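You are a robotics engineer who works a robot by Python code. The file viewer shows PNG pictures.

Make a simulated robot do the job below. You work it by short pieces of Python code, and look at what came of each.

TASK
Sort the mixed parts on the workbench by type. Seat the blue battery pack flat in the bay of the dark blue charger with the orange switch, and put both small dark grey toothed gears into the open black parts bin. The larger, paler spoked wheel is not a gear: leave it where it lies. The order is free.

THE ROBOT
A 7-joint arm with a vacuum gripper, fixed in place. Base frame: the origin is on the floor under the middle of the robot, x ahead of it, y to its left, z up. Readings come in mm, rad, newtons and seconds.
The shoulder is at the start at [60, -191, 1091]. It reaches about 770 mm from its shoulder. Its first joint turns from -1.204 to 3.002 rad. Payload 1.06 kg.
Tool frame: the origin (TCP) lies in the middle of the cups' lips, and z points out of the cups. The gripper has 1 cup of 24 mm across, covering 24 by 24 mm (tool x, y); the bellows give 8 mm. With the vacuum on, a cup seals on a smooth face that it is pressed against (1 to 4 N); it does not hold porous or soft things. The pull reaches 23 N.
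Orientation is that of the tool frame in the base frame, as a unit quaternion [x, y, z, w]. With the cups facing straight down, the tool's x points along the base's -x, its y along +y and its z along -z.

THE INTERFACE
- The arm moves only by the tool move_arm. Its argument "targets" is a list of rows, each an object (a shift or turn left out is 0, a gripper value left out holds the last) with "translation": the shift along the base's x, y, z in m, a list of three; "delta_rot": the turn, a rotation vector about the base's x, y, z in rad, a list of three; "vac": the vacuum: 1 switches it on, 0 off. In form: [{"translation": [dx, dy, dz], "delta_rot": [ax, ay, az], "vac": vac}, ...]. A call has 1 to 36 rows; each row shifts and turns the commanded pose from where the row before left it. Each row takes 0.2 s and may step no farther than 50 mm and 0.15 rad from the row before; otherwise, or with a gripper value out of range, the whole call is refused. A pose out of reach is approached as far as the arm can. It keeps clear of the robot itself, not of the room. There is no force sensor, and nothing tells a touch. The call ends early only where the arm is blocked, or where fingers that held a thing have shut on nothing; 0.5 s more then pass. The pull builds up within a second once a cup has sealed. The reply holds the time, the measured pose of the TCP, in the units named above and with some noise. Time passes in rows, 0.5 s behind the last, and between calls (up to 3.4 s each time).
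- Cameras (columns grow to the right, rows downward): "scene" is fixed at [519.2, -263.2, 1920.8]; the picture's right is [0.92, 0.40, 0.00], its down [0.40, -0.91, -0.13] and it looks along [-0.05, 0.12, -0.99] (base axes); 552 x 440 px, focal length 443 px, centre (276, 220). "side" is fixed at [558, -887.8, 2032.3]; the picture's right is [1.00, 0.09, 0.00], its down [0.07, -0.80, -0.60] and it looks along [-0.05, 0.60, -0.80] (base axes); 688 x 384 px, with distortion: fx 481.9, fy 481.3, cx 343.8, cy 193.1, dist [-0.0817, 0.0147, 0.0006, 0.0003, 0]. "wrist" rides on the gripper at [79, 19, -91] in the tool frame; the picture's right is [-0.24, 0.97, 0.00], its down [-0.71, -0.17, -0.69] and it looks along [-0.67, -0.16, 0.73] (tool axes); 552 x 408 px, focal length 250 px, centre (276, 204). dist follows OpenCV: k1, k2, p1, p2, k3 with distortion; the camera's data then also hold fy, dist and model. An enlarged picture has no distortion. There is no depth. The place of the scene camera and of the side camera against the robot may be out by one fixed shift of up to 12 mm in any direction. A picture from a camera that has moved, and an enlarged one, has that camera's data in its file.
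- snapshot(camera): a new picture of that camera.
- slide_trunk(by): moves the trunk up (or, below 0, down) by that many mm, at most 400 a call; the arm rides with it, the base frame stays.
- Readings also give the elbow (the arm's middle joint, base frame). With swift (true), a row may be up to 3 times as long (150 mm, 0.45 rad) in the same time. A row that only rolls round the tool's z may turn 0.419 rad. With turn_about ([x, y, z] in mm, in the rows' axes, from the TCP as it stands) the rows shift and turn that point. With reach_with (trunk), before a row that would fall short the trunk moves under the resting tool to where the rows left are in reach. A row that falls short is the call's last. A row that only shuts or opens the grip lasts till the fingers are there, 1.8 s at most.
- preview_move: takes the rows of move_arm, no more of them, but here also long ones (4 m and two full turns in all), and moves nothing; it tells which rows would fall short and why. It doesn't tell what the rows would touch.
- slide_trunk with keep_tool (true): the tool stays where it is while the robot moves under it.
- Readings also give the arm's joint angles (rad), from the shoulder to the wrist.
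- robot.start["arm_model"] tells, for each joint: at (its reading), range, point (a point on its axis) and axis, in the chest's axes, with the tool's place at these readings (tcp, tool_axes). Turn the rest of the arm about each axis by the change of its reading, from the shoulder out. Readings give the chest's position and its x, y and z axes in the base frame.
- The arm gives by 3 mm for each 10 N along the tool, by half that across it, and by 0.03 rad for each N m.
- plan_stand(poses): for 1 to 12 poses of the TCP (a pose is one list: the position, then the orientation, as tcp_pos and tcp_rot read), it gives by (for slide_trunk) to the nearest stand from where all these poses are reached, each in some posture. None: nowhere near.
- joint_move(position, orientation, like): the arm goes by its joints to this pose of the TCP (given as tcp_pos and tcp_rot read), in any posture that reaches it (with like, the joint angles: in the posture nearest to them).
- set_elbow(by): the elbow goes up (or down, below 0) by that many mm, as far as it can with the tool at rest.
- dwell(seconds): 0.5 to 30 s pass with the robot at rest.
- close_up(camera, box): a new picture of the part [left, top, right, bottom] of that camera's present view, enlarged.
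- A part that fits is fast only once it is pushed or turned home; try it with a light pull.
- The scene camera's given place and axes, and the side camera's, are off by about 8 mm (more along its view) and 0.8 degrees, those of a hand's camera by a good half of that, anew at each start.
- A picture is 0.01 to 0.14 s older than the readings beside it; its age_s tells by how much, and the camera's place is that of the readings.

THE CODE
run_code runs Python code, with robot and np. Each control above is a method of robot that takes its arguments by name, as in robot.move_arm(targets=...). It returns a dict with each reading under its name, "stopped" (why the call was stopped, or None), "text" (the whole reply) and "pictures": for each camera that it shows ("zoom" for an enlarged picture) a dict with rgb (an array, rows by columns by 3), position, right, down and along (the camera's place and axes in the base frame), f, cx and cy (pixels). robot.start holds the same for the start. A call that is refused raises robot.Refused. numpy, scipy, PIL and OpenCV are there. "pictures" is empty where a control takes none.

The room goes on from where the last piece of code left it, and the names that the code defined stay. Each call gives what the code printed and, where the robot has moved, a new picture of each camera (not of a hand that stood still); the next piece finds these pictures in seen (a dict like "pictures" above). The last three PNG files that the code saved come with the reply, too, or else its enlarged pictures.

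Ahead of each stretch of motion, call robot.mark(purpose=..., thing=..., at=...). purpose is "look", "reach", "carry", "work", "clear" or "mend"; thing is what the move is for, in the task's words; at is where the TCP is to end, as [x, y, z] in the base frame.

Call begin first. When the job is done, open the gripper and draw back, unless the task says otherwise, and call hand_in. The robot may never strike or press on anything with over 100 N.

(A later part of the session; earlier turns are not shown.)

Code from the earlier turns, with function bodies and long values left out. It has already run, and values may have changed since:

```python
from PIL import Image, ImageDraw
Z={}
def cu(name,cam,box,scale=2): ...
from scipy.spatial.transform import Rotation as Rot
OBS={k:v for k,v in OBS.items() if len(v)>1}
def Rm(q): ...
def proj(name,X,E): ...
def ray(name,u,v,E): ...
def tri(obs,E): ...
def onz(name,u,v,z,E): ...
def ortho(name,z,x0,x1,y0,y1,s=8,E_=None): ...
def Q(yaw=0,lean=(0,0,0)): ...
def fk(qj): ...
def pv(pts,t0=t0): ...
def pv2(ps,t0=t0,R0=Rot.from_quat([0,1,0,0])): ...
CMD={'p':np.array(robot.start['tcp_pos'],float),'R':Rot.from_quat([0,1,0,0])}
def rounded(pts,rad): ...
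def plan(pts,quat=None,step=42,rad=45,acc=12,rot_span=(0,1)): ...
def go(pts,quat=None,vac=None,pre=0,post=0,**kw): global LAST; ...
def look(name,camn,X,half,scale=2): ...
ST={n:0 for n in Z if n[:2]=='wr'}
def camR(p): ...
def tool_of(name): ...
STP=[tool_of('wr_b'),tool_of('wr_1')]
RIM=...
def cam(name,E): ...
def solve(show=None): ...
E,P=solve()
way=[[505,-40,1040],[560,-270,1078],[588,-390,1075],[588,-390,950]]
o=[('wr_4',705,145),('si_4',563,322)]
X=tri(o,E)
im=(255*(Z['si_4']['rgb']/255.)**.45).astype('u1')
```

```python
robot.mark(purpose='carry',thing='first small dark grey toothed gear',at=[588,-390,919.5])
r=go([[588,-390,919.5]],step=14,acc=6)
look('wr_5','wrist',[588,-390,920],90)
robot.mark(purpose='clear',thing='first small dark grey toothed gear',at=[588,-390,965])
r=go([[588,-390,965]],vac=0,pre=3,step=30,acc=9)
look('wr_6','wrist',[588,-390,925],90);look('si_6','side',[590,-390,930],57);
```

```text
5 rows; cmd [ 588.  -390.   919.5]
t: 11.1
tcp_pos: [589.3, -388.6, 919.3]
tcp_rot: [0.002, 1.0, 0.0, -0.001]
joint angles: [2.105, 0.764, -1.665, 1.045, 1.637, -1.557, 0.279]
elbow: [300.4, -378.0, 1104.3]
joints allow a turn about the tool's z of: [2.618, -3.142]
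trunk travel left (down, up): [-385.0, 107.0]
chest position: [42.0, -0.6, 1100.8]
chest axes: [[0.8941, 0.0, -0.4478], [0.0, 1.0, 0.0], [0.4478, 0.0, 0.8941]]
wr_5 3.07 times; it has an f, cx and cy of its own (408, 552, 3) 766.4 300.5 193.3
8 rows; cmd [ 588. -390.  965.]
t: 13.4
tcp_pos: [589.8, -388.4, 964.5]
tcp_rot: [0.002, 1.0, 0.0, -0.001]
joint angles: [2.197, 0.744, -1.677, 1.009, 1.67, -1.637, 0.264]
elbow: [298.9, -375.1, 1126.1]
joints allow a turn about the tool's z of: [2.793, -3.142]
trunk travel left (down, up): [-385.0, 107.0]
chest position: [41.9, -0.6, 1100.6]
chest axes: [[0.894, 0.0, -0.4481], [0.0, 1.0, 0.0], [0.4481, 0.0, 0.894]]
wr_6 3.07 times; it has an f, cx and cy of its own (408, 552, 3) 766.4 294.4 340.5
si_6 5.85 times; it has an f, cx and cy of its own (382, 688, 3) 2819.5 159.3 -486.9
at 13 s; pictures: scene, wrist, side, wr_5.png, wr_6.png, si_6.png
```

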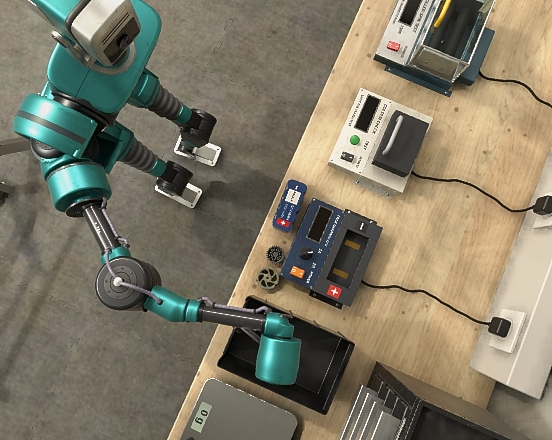

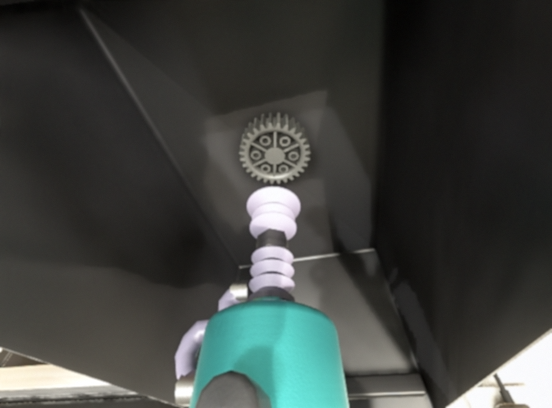

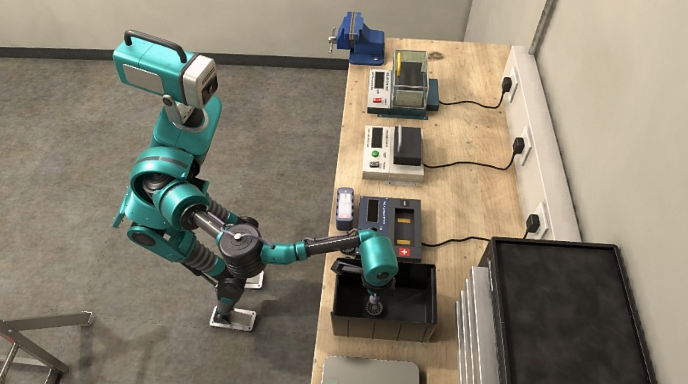

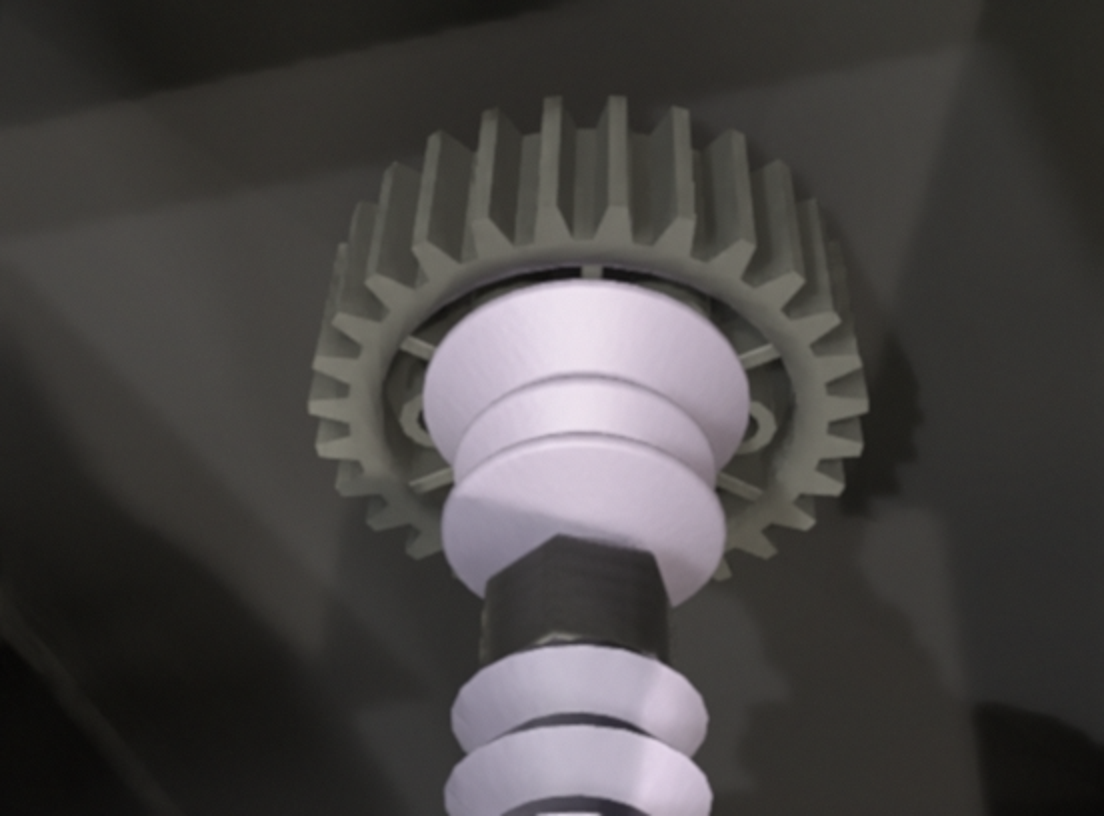

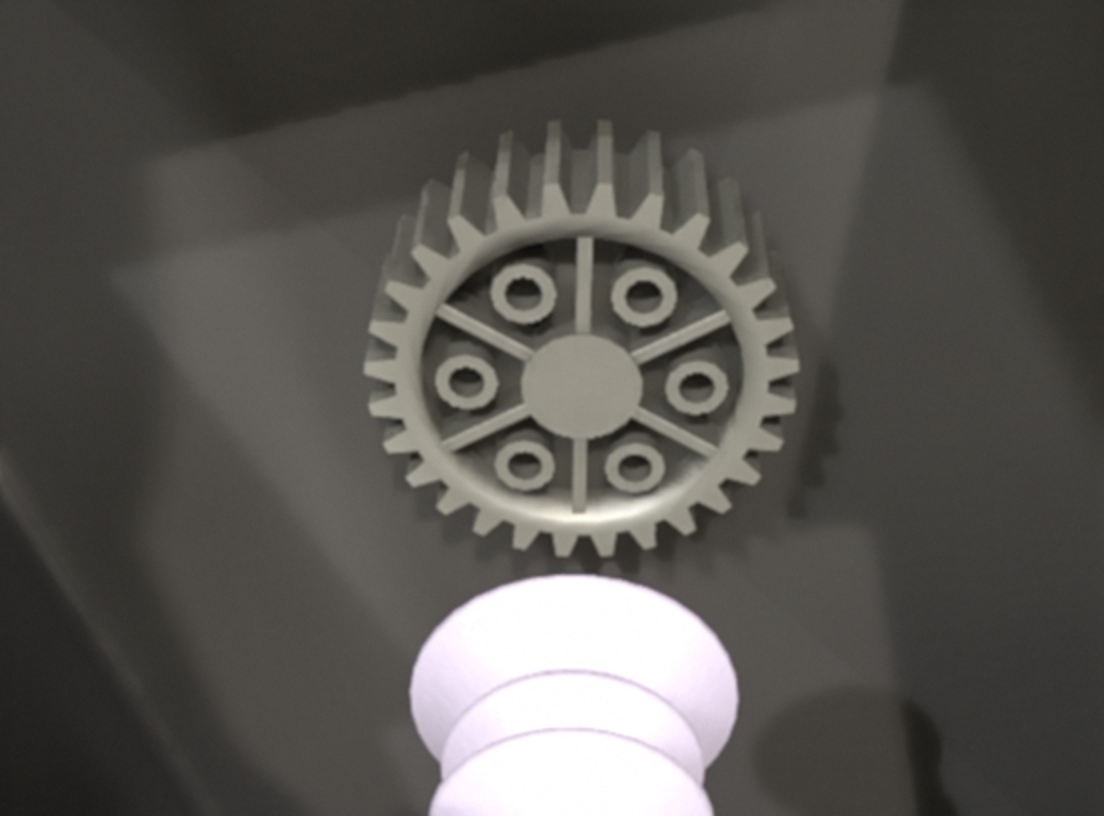

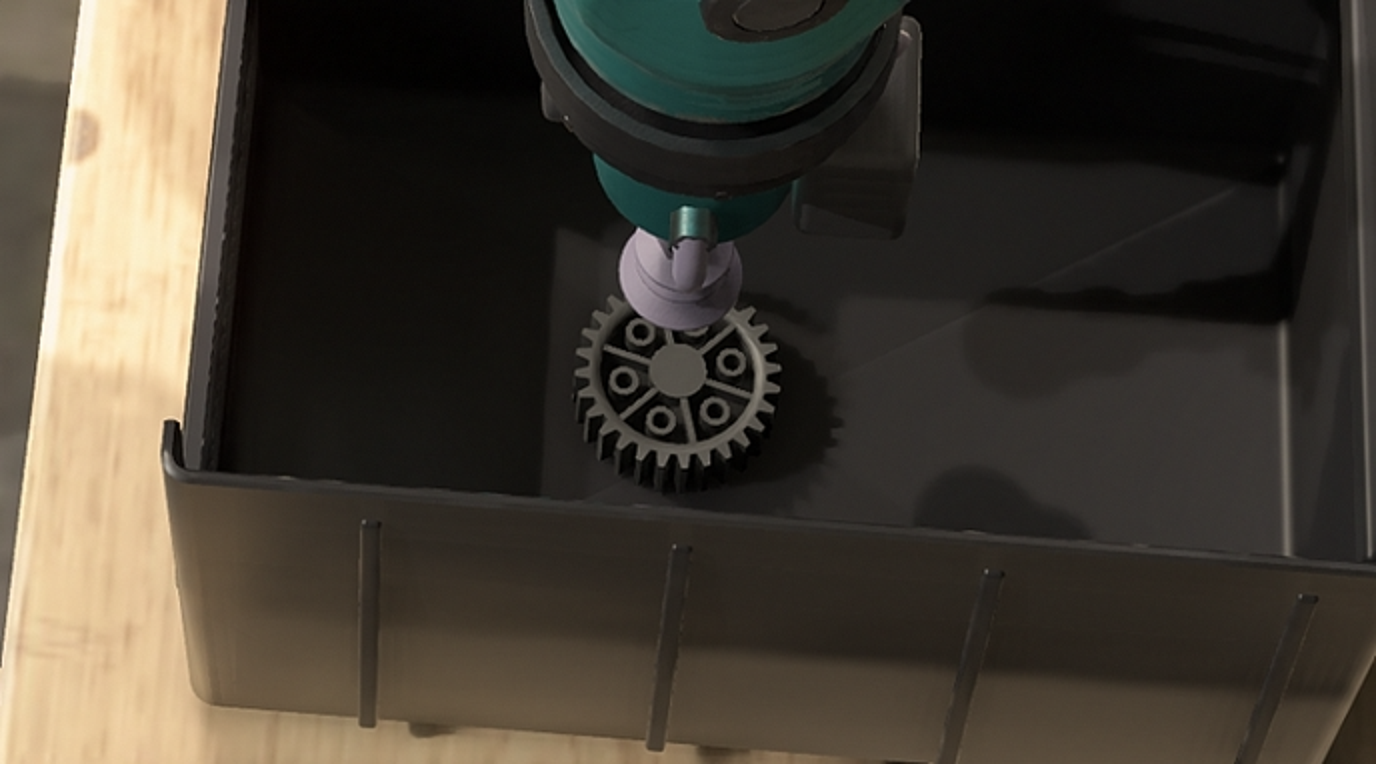

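```python
ST['wr_6']=2;STP.append(tool_of('wr_6'))
OBS['g1bin']=[('wr_6',581,387),('si_6',678,370)]
RIM.append(('si_6',2,[(618.5,273),(743,276),(680,330)]))
E,P=solve(['g1','g2','g1bin','bplus','bminus','c1','c3'])
g=P['g2']
robot.mark(purpose='reach',thing='second small dark grey toothed gear',at=[round(g[0],1),round(g[1],1),912])
tx,ty=g[0]-1.0,g[1]-1.2
way=[[586,-388,1062],[tx,ty,1062],[tx,ty,955]]
print(plan(way,rad=55,step=48)[1].round())
r=go(way,rad=55,step=48)
look('wr_7','wrist',[520,-213,925],150);look('si_7','side',[520,-213,940],57);print(tool_of('wr_7')[0])
```

```text
cost 50.30065340070195 307
[[  6.9319 -12.047    7.8441  -0.0155   0.0044  -0.0031]
 [  0.7572  -3.2453  14.9802   0.001    0.0005   0.0026]
 [  2.143   -5.0379   5.1699  -0.0039  -0.0064  -0.0051]
 [  0.6641  -1.8539  -0.3541  -0.0002  -0.0003   0.0002]
 [  0.0322   0.1108  -0.0682  -0.001   -0.      -0.0003]
 [ -0.7395   1.0995   0.5274   0.0001  -0.0001   0.    ]]
bplus [ 497.3 -146.1  950.9] [0.7 0.8 0.8] [0.3, 0.6, 0.7, 0.4]
bminus [493.2 -63.1 950.9] [0.7 0.8 0.8] [0.3, 0.6, 1.1, 0.3]
g1 [494.2  17.2 914.3] [0.8 0.8 0.9] [0.4, 0.6, 0.6, 0.5]
g2 [ 509.2 -215.4  914.4] [0.8 0.8 0.9] [0.3, 0.2, 0.7]
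c1 [ 632.5 -100.4  940.3] [0.8 0.9 1. ] [0.7, 0.6]
c3 [ 686.4 -220.3  940.1] [0.9 1.  1. ] [0.8, 0.9, 1.1]
g1bin [ 590.5 -387.2  917.4] [1.  1.1 1.2] [0.3, 0.2]
tool [array([ 335.2,   36.5, 1270.3]), array([493.5,  18. , 953.9]), array([ 589. , -386.9,  963.1])]
[[ 588. -390.  965.]
 [ 588. -390.  971.]
 [ 588. -390.  989.]
 [ 587. -388. 1016.]
 [ 580. -374. 1050.]
 [ 563. -337. 1062.]
 [ 545. -298. 1062.]
 [ 527. -259. 1062.]
 [ 512. -225. 1043.]
 [ 508. -217. 1006.]
 [ 508. -217.  979.]
 [ 508. -217.  961.]
 [ 508. -217.  955.]]
12 rows; cmd [ 508.2 -216.6  955. ]
t: 16.2
tcp_pos: [509.6, -214.4, 953.4]
tcp_rot: [0.002, 1.0, 0.0, -0.001]
joint angles: [2.248, 0.833, -1.702, 1.817, 1.717, -1.562, 0.976]
elbow: [282.8, -394.8, 1136.1]
joints allow a turn about the tool's z of: [2.094, -3.84]
trunk travel left (down, up): [-385.0, 107.0]
chest position: [41.9, -0.7, 1101.0]
chest axes: [[0.8943, 0.0, -0.4475], [0.0, 1.0, 0.0001], [0.4475, 0.0, 0.8943]]
wr_7 1.84 times; it has an f, cx and cy of its own (408, 552, 3) 459.3 263.1 235.2
si_7 6.02 times; it has an f, cx and cy of its own (382, 688, 3) 2900.1 300.4 -89.2
[ 508.22269875 -215.27680947  952.08666921]
at 16 s; pictures: scene, wrist, side, wr_7.png, si_7.png
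```

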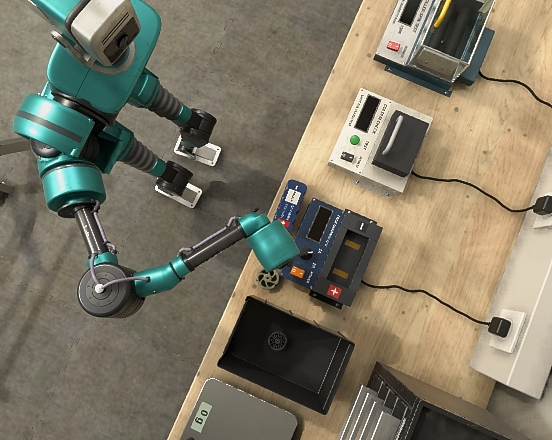

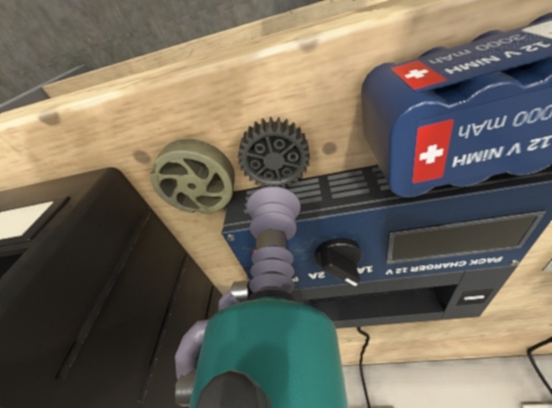

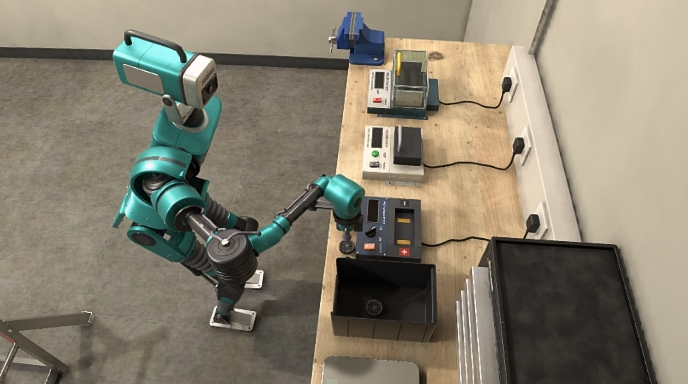

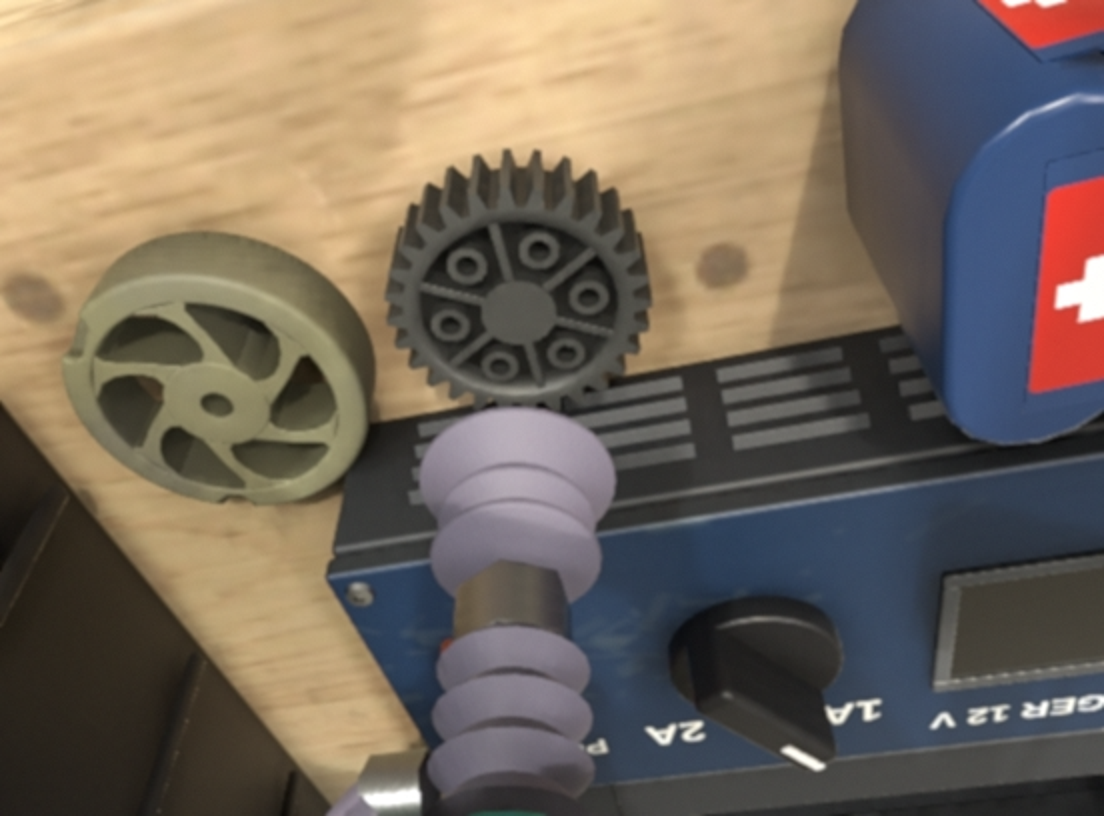

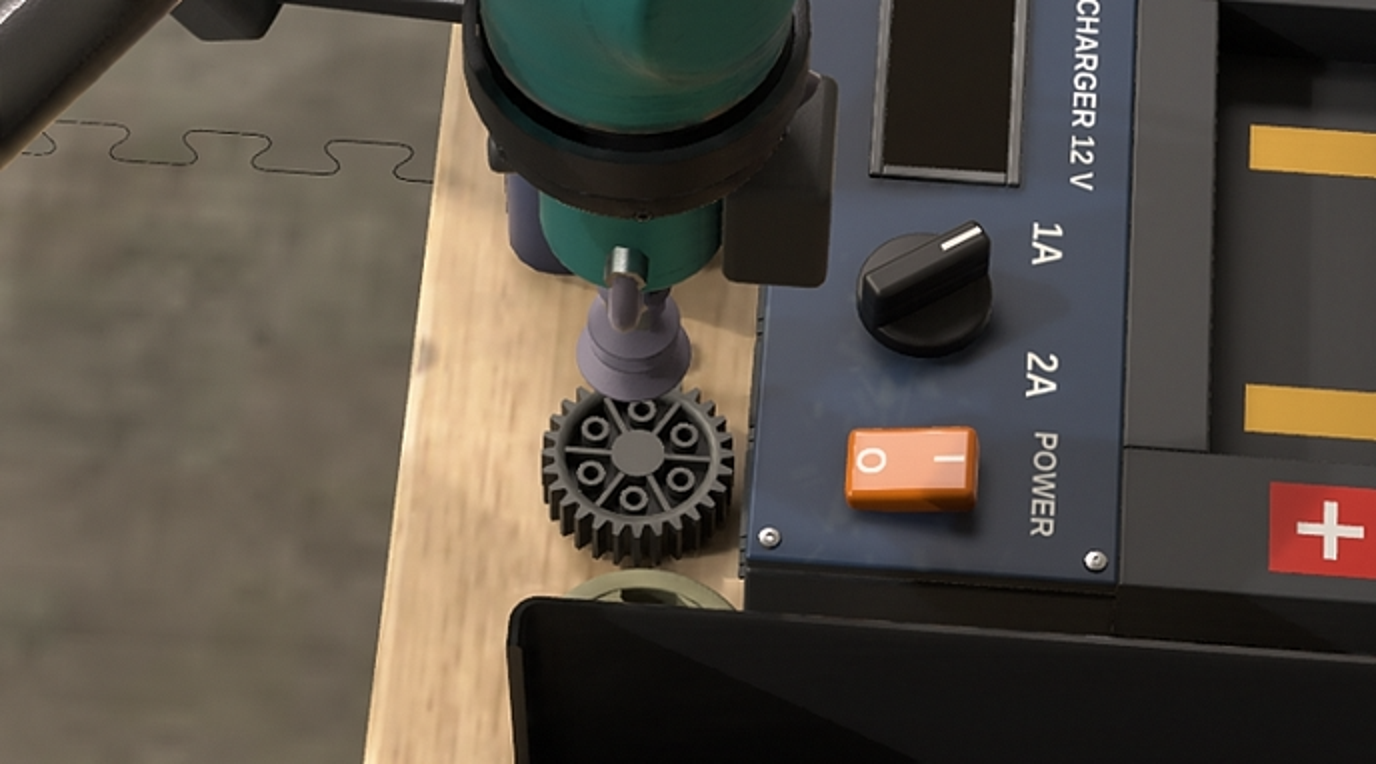

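```python
cu('wr_7b','wrist',[352,100,552,248]);cu('wr_7c','wrist',[360,210,552,352])
ST.update({'wr_7':3,'wr_7b':3,'wr_7c':3});STP.append(tool_of('wr_7'))
for k,uv in {'g2':(519,313),'wheel':(217,404),'knot1':(722,264),'knot2':(34,297),'s3':(359,594),'bC':(1029,395),'bD':(1046,190)}.items(): OBS[k].append(('wr_7',)+uv)
RIM.append(('si_7',3,[(576.5,352),(692,353),(634,401)]))
E,P=solve(['g1','g2','g1bin','bplus','bminus','c1','c3','s3','bC','bD','wheel','knot1'])
print(proj('wr_7c',P['cminus'],E),proj('wr_7c',P['s2'],E),proj('wr_7b',P['bplus'],E))
```

```text
wr_7b 2.76 times; it has an f, cx and cy of its own (408, 552, 3) 689.0 -208.9 286.7
wr_7c 2.87 times; it has an f, cx and cy of its own (408, 552, 3) 718.1 -241.0 -17.2
cost 57.854322263548745 330
[[  6.6991 -10.1665   8.3888  -0.0137   0.0046  -0.0035]
 [  0.6209  -2.0921  15.4528   0.0015   0.0006   0.0023]
 [  2.099   -4.8955   4.7333  -0.0028  -0.0058  -0.0052]
 [  0.7242  -2.4601  -0.7531   0.0004  -0.0007   0.0005]
 [  0.1098   0.0804  -0.9211  -0.001    0.0003  -0.0002]
 [ -0.7018   0.7275   0.3891   0.0002  -0.0002   0.    ]
 [ -0.1627   0.5501   1.6454  -0.0006   0.0003  -0.0004]]
bplus [ 497.3 -146.2  950.2] [0.6 0.6 0.8] [0.3, 0.6, 0.7, 0.4]
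bminus [493.2 -63.1 950.2] [0.6 0.7 0.8] [0.4, 0.6, 1.0, 0.3]
bC [ 511.4 -151.7  950.3] [0.6 0.6 0.8] [0.3, 0.9, 0.3, 0.7, 0.7]
bD [ 483.9 -153.1  950.1] [0.6 0.6 0.8] [0.6, 1.2, 1.2, 1.6]
s3 [ 540.  -250.3  940.4] [0.7 0.7 0.8] [0.2, 0.0, 0.9, 0.1]
g1 [494.1  17.2 913.5] [0.8 0.8 0.8] [0.2, 0.6, 0.6, 0.6]
g2 [ 509.3 -215.4  913.6] [0.6 0.7 0.8] [0.3, 0.2, 1.1, 0.9]
c1 [ 632.5 -100.4  939.4] [0.7 0.8 1. ] [0.7, 0.6]
c3 [ 686.4 -220.3  939.2] [0.8 0.8 1. ] [0.7, 0.8, 1.0]
wheel [ 514.7 -270.6  914.7] [0.7 0.7 0.9] [0.1, 0.5, 0.3]
knot1 [ 516.6 -181.7  900.1] [0.6 0.7 0.9] [0.5, 0.9, 0.7]
g1bin [ 590.5 -387.5  917.1] [0.9 0.9 1.1] [0.3, 0.3]
tool [array([ 335.2,   35.9, 1269.9]), array([493.6,  18. , 953.1]), array([ 589. , -387.3,  963. ]), array([ 508.1, -214.7,  953.7])]
[652.33714712 499.68528018] [889.50350677 303.17308669] [438.11566643 299.07822987]
at 16 s; pictures: wr_7b.png, wr_7c.png
```

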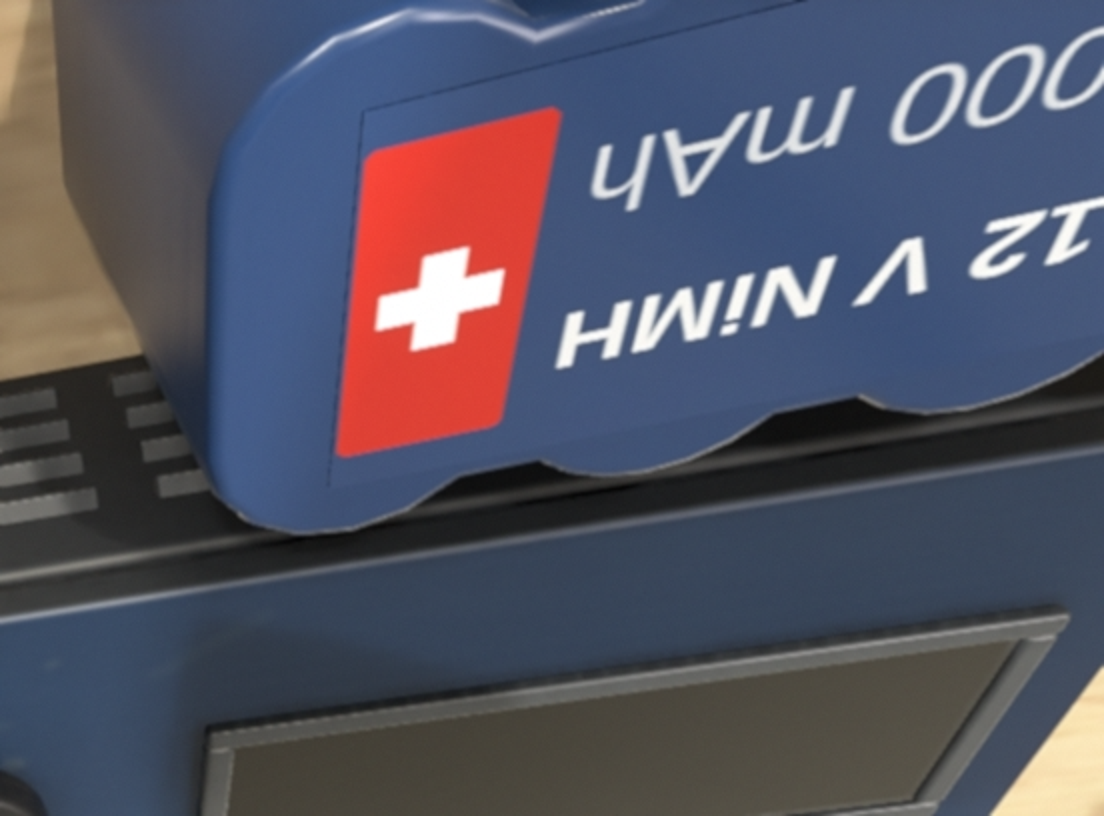

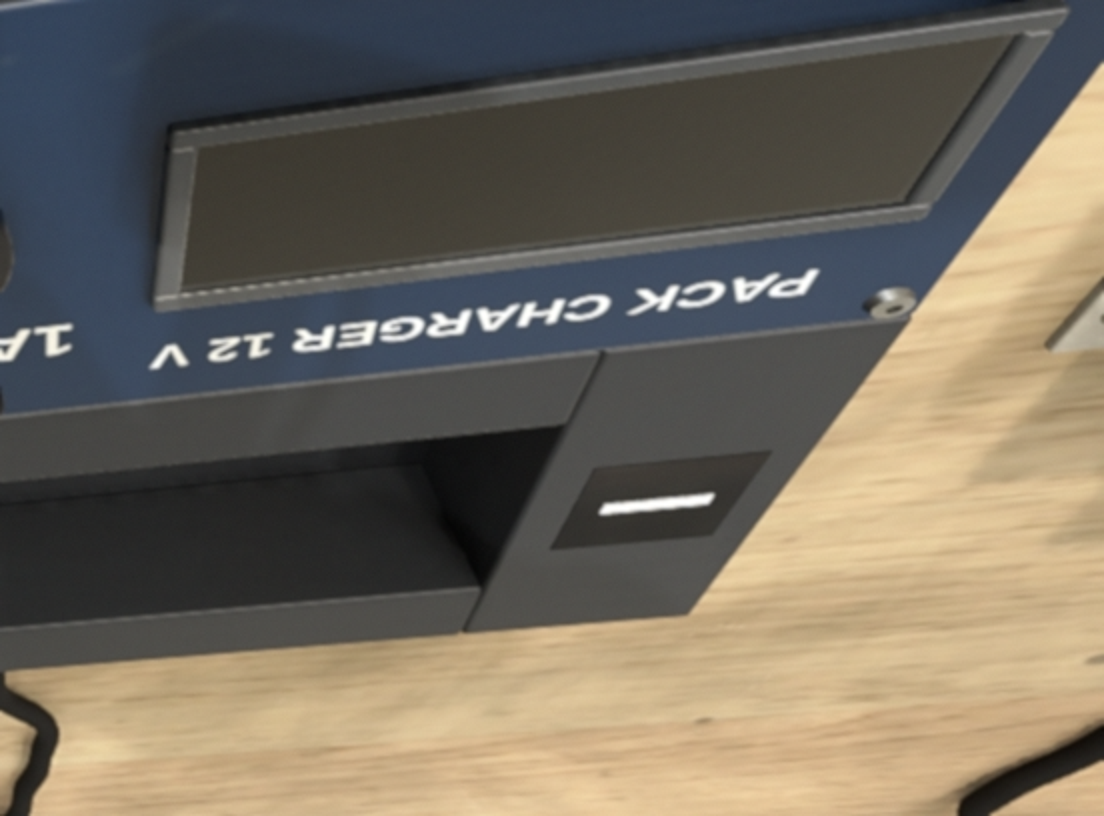

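```python
OBS['bplus'].append(('wr_7b',439,299));OBS['cminus'].append(('wr_7c',657,504));OBS['s2'].append(('wr_7c',892,305));OBS['c1'].append(('wr_7c',563,426));OBS['c2'].append(('wr_7c',484,587))
robot.mark(purpose='reach',thing='second small dark grey toothed gear',at=[509,-216,911])
r=go([CMD['p']+[.6,-.7,-43]],vac=1,step=16,acc=6,post=2)
look('si_8','side',[520,-213,930],57)
robot.mark(purpose='carry',thing='second small dark grey toothed gear',at=[536,-388,915])
r=go([CMD['p']+[-5,0,62]],step=30,acc=9)
look('wr_9','wrist',CMD['p'],120);look('si_9','side',CMD['p'],57);
```

```text
8 rows; cmd [ 508.8 -217.3  912. ]
t: 17.9
tcp_pos: [511.4, -216.2, 913.1]
tcp_rot: [0.002, 1.0, 0.0, 0.0]
joint angles: [2.166, 0.836, -1.726, 1.822, 1.641, -1.491, 0.977]
elbow: [282.2, -395.5, 1113.4]
joints allow a turn about the tool's z of: [1.92, -3.84]
trunk travel left (down, up): [-385.0, 107.0]
chest position: [41.7, -0.5, 1101.0]
chest axes: [[0.8944, 0.0, -0.4473], [0.0, 1.0, -0.0001], [0.4473, 0.0001, 0.8944]]
si_8 5.94 times; it has an f, cx and cy of its own (382, 688, 3) 2860.8 301.0 -94.5
5 rows; cmd [ 503.8 -217.3  974. ]
t: 19.4
tcp_pos: [504.7, -215.1, 972.3]
tcp_rot: [0.002, 1.0, 0.0, -0.001]
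joint angles: [2.286, 0.841, -1.684, 1.824, 1.751, -1.6, 0.979]
elbow: [276.4, -396.4, 1143.4]
joints allow a turn about the tool's z of: [2.094, -4.014]
trunk travel left (down, up): [-385.0, 107.0]
chest position: [42.0, -0.6, 1100.4]
chest axes: [[0.8938, 0.0, -0.4484], [0.0, 1.0, 0.0], [0.4484, 0.0, 0.8938]]
wr_9 2.30 times; it has an f, cx and cy of its own (408, 552, 3) 574.8 292.1 198.2
si_9 5.95 times; it has an f, cx and cy of its own (382, 688, 3) 2868.3 342.6 -47.4
at 19 s; pictures: scene, wrist, side, si_8.png, wr_9.png, si_9.png
```

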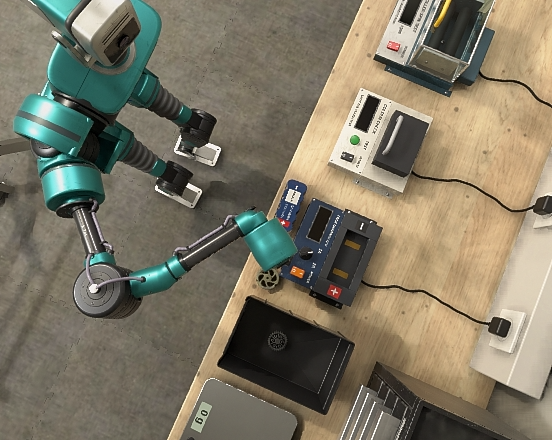

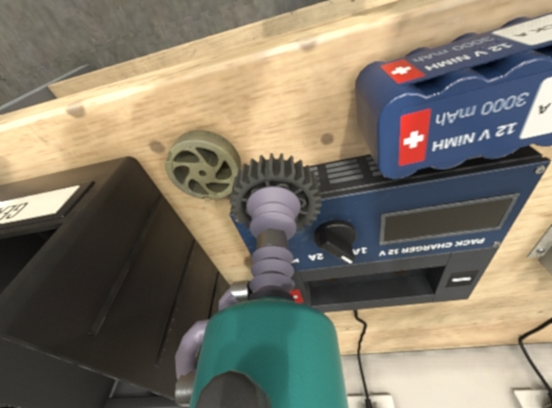

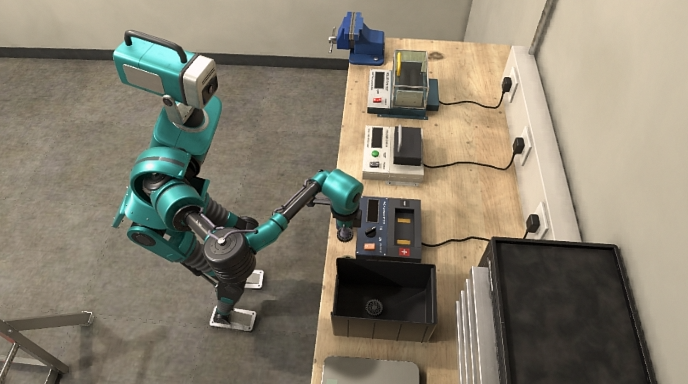

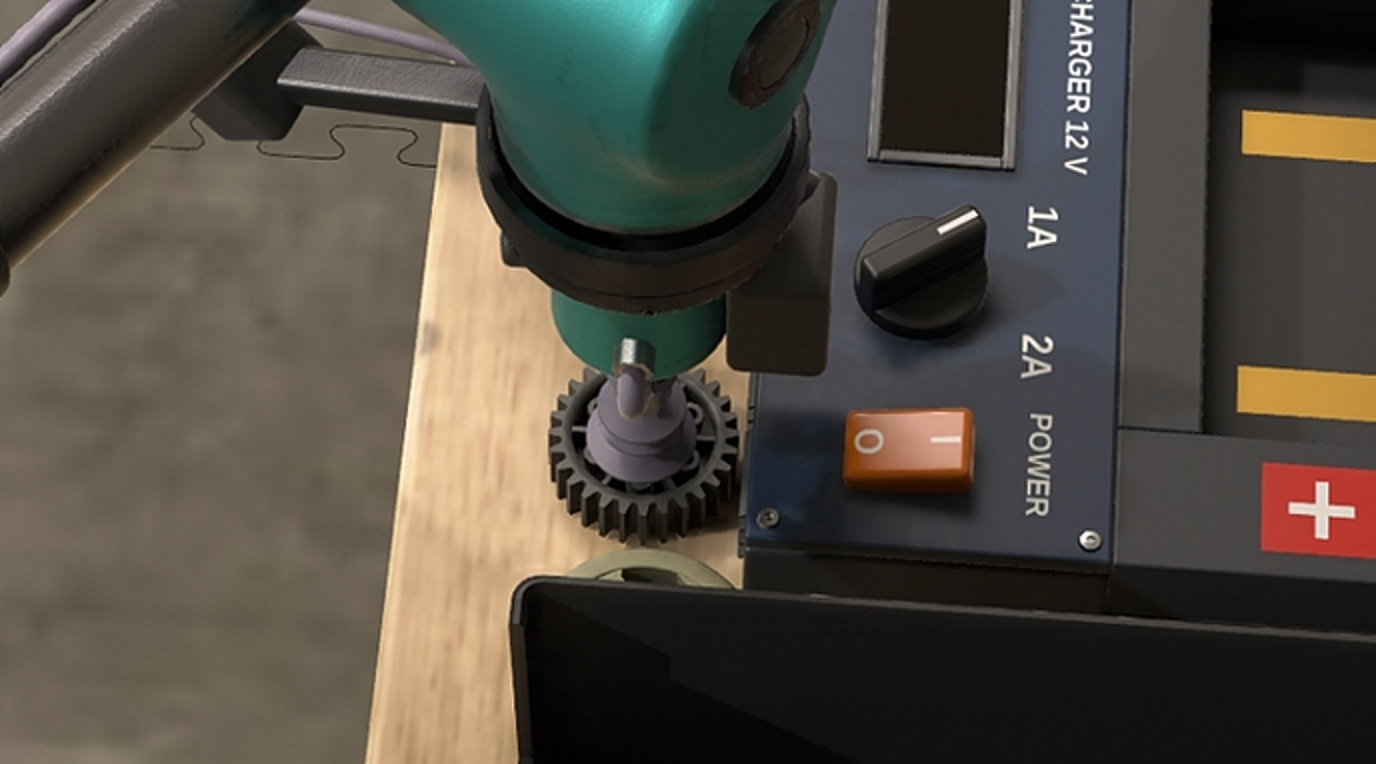

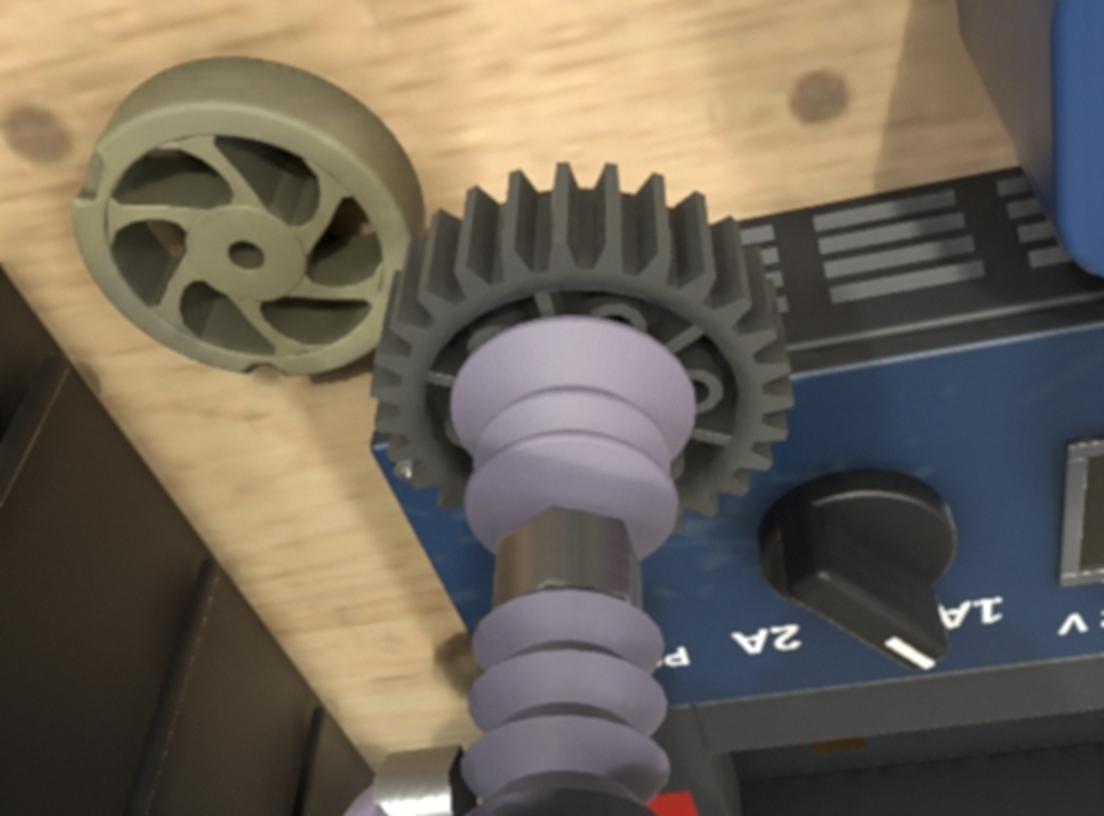

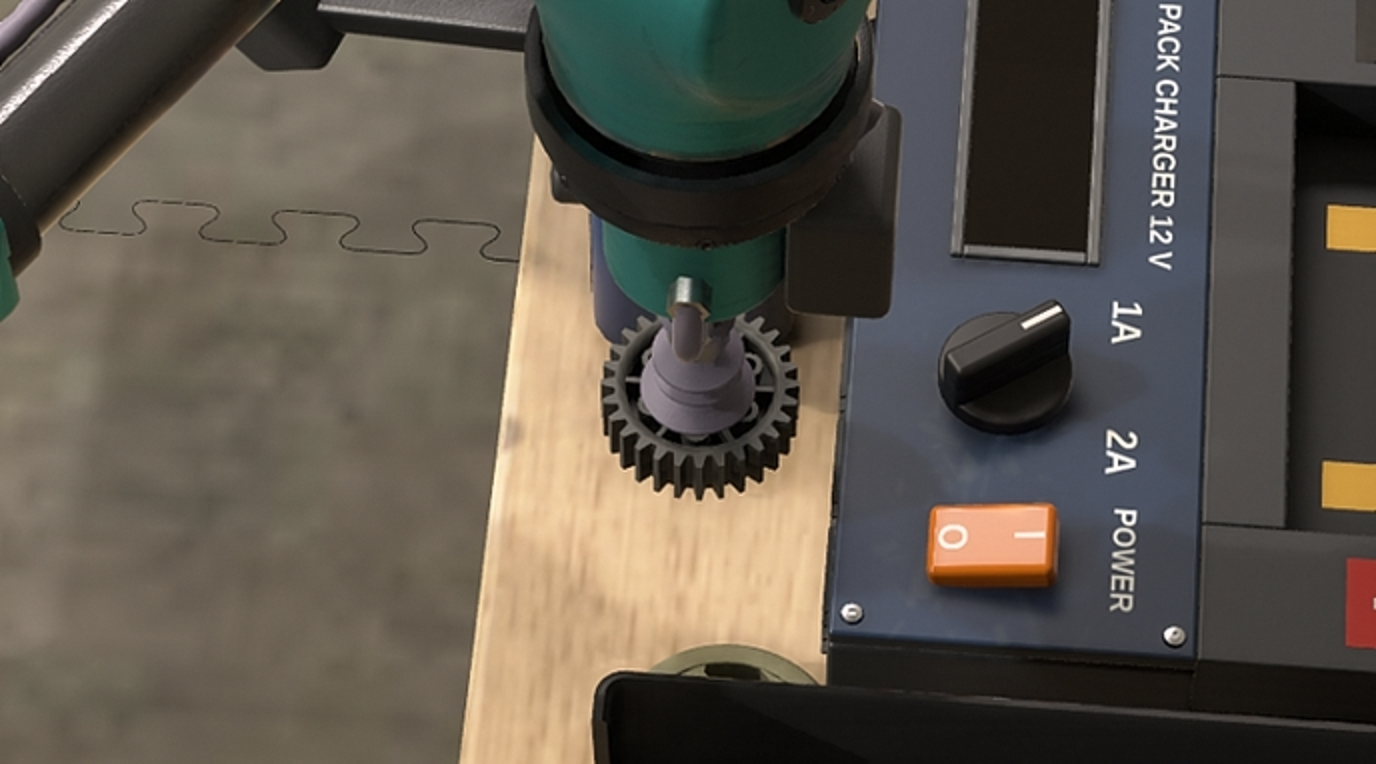

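```python
robot.mark(purpose='carry',thing='second small dark grey toothed gear',at=[536,-389,915.5])
way=[[505,-222,1072],[535,-391,1072],[535,-391,915.5]]
print(plan(way,rad=50,step=44,acc=8)[1].round())
r=go(way,rad=50,step=44,acc=8)
look('wr_10','wrist',CMD['p'],150);look('si_10','side',CMD['p']+[10,0,40],65);
```

```text
[[ 504. -217.  974.]
 [ 504. -218.  978.]
 [ 504. -218.  990.]
 [ 504. -219. 1009.]
 [ 505. -221. 1035.]
 [ 508. -238. 1063.]
 [ 515. -276. 1072.]
 [ 522. -315. 1072.]
 [ 529. -354. 1071.]
 [ 534. -386. 1049.]
 [ 535. -391. 1010.]
 [ 535. -391.  977.]
 [ 535. -391.  950.]
 [ 535. -391.  932.]
 [ 535. -391.  920.]
 [ 535. -391.  916.]]
15 rows; cmd [ 535.  -391.   915.5]
t: 22.6
tcp_pos: [537.0, -389.0, 916.6]
tcp_rot: [0.002, 1.0, 0.0, 0.0]
joint angles: [2.143, 0.997, -1.702, 1.443, 1.634, -1.536, 0.443]
elbow: [248.5, -427.3, 1105.3]
joints allow a turn about the tool's z of: [2.443, -3.316]
trunk travel left (down, up): [-385.0, 107.0]
chest position: [41.5, -0.3, 1100.6]
chest axes: [[0.8941, -0.0001, -0.4478], [0.0, 1.0, -0.0002], [0.4478, 0.0002, 0.8941]]
wr_10 1.84 times; it has an f, cx and cy of its own (408, 552, 3) 459.9 290.7 204.9
si_10 5.15 times; it has an f, cx and cy of its own (382, 688, 3) 2481.7 280.5 -366.5
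at 23 s; pictures: scene, wrist, side, wr_10.png, si_10.png
```

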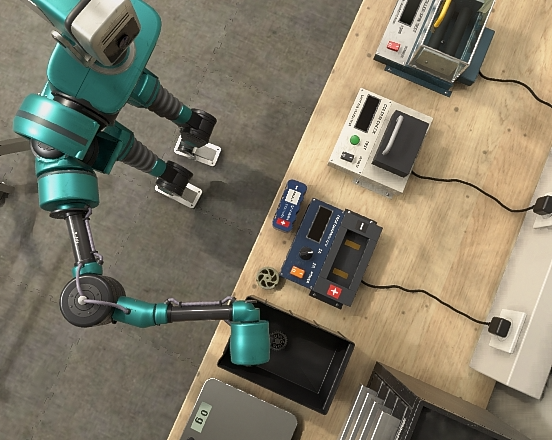

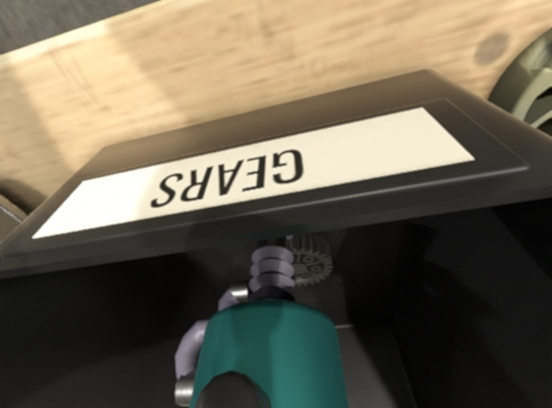

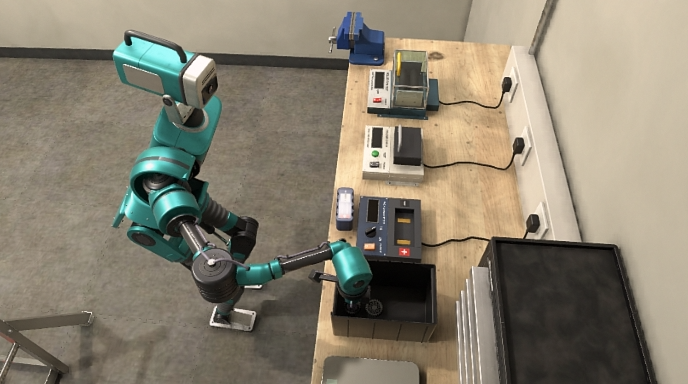

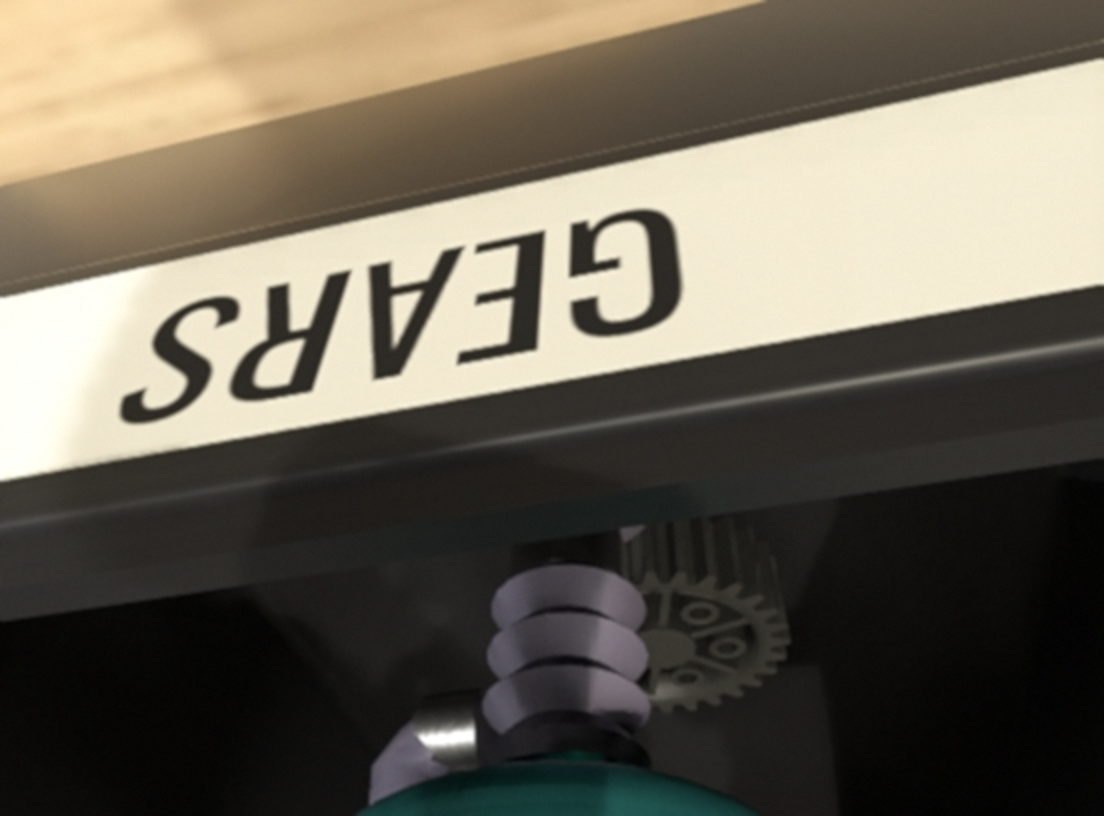

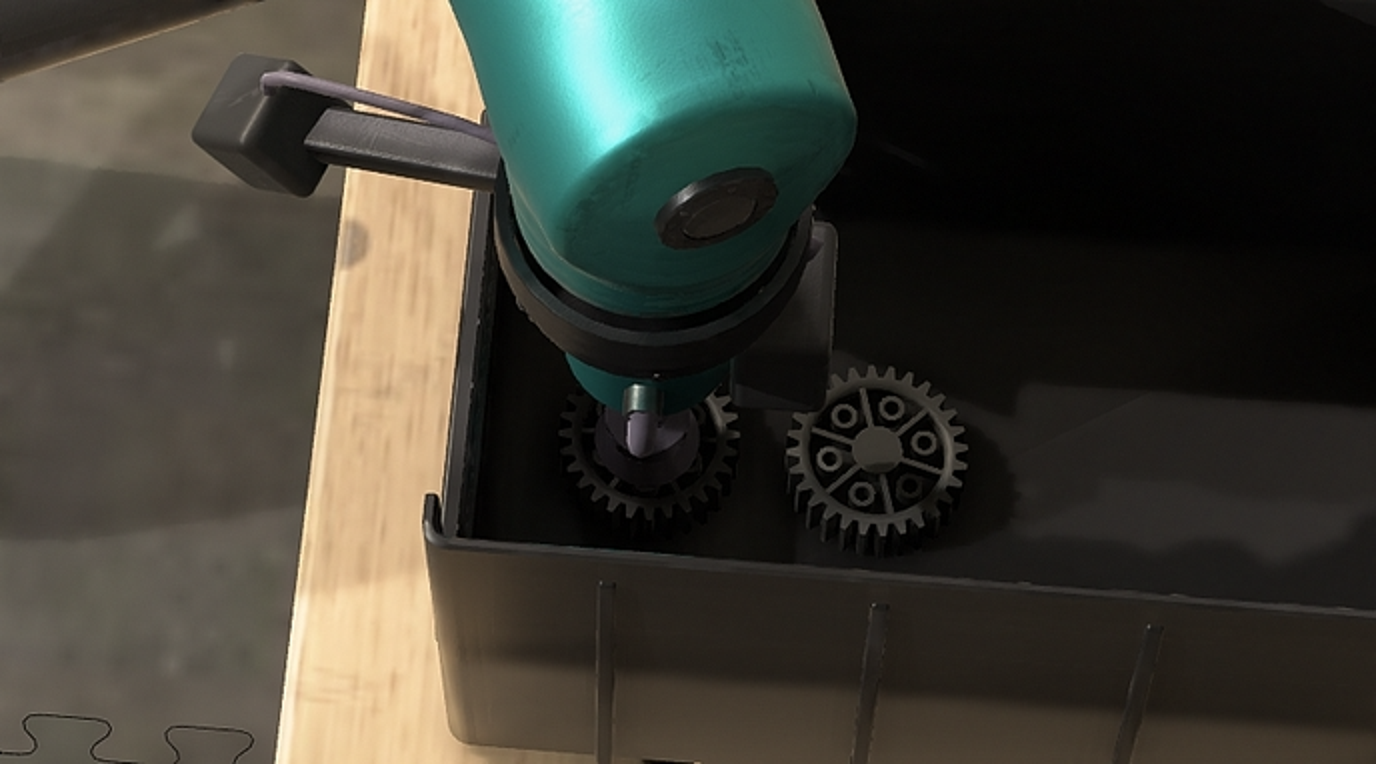

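```python
E,P=solve(['bplus','bminus','c1','c2','c3','c4','p1a','cplus','cminus'])
bc=.509*P['bplus']+.491*P['bminus']; d=P['bminus']-P['bplus']; byaw=np.arctan2(-d[0],d[1]); print(bc,byaw)
bay=np.mean([P[k] for k in('c1','c2','c3','c4')],0);d=P['cminus']-P['cplus'];cyaw=np.arctan2(-d[0],d[1]);print(bay,cyaw)
for q4 in (.035,.1,.2,.3,.4,.5,.6,.7,.8):
    qq=list(LAST['joint angles']);qq[3]=q4;_,_,pp=fk(qq);print(q4,np.linalg.norm(pp[5]-pp[1]).round(1),end='; ')
TH=.09
def QL(yaw,th): return (Rot.from_rotvec([0,0,yaw])*Rot.from_rotvec([0,-th,0])*Rot.from_quat([0,1,0,0])).as_quat()
gp=bc+[-3,0,0]
robot.mark(purpose='clear',thing='second small dark grey toothed gear',at=[536,-389,960])
r=go([[535,-391,960]],vac=0,pre=3,step=30,acc=12)
look('si_11','side',[560,-390,930],57);
```

```text
cost 62.341028279283734 340
[[  6.2499 -10.7531   8.2129  -0.0144   0.0051  -0.0034]
 [ -0.1887  -2.5441  15.2785   0.0012   0.0013   0.002 ]
 [  2.1976  -4.9672   4.7706  -0.0035  -0.0066  -0.0052]
 [  0.5506  -2.3221  -0.8572   0.0007  -0.001    0.0007]
 [  0.1813   0.0302  -0.8601  -0.0006   0.0001   0.    ]
 [ -0.6686   0.75     0.3981   0.0002  -0.0002   0.    ]
 [ -0.091    0.5375   1.6927  -0.0014   0.0007  -0.0009]]
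bplus [ 497.4 -146.3  950.3] [0.6 0.6 0.8] [0.3, 0.5, 0.7, 0.3, 0.1]
bminus [493.3 -63.2 950.2] [0.6 0.7 0.8] [0.4, 0.6, 1.0, 0.3]
cplus [ 659.7 -238.2  940. ] [0.7 0.8 0.9] [0.3, 0.5, 1.5]
cminus [659.5 -82.8 940. ] [0.8 0.8 0.9] [1.0, 0.2, 1.0]
c1 [ 632.7 -100.9  940. ] [0.7 0.7 0.9] [1.8, 0.5, 1.8]
c2 [ 685.9 -100.3  939.5] [0.8 0.8 1. ] [1.4, 0.2, 1.6]
c3 [ 686.5 -220.4  939.5] [0.8 0.8 1. ] [0.7, 0.9, 1.1]
c4 [ 633.3 -220.4  939.7] [0.7 0.7 0.9] [0.6, 1.1, 0.8]
p1a [ 642.6 -119.7  918.4] [0.7 0.8 1. ] [0.6, 0.5]
tool [array([ 335.1,   36.1, 1269.8]), array([493.7,  17.9, 953.1]), array([ 589. , -387.2,  963. ]), array([ 508.1, -214.7,  953.8])]
[ 495.35907822 -105.48678205  950.25583399] 0.049354888601334225
[ 659.58227166 -160.51395322  939.69121572] 0.0009529030224880147
0.035 585.1; 0.1 588.3; 0.2 592.0; 0.3 594.3; 0.4 595.0; 0.5 594.3; 0.6 592.1; 0.7 588.4; 0.8 583.2; 7 rows; cmd [ 535. -391.  960.]
t: 24.8
tcp_pos: [537.0, -388.7, 959.3]
tcp_rot: [0.001, 1.0, 0.0, 0.002]
joint angles: [2.232, 0.99, -1.696, 1.433, 1.672, -1.621, 0.44]
elbow: [247.8, -430.7, 1125.3]
joints allow a turn about the tool's z of: [2.443, -3.316]
trunk travel left (down, up): [-385.0, 107.0]
chest position: [41.9, -0.6, 1100.7]
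chest axes: [[0.8941, 0.0, -0.4479], [0.0, 1.0, 0.0], [0.4479, 0.0, 0.8941]]
si_11 5.87 times; it has an f, cx and cy of its own (382, 688, 3) 2826.9 236.1 -470.6
at 25 s; pictures: scene, wrist, side, si_11.png
```

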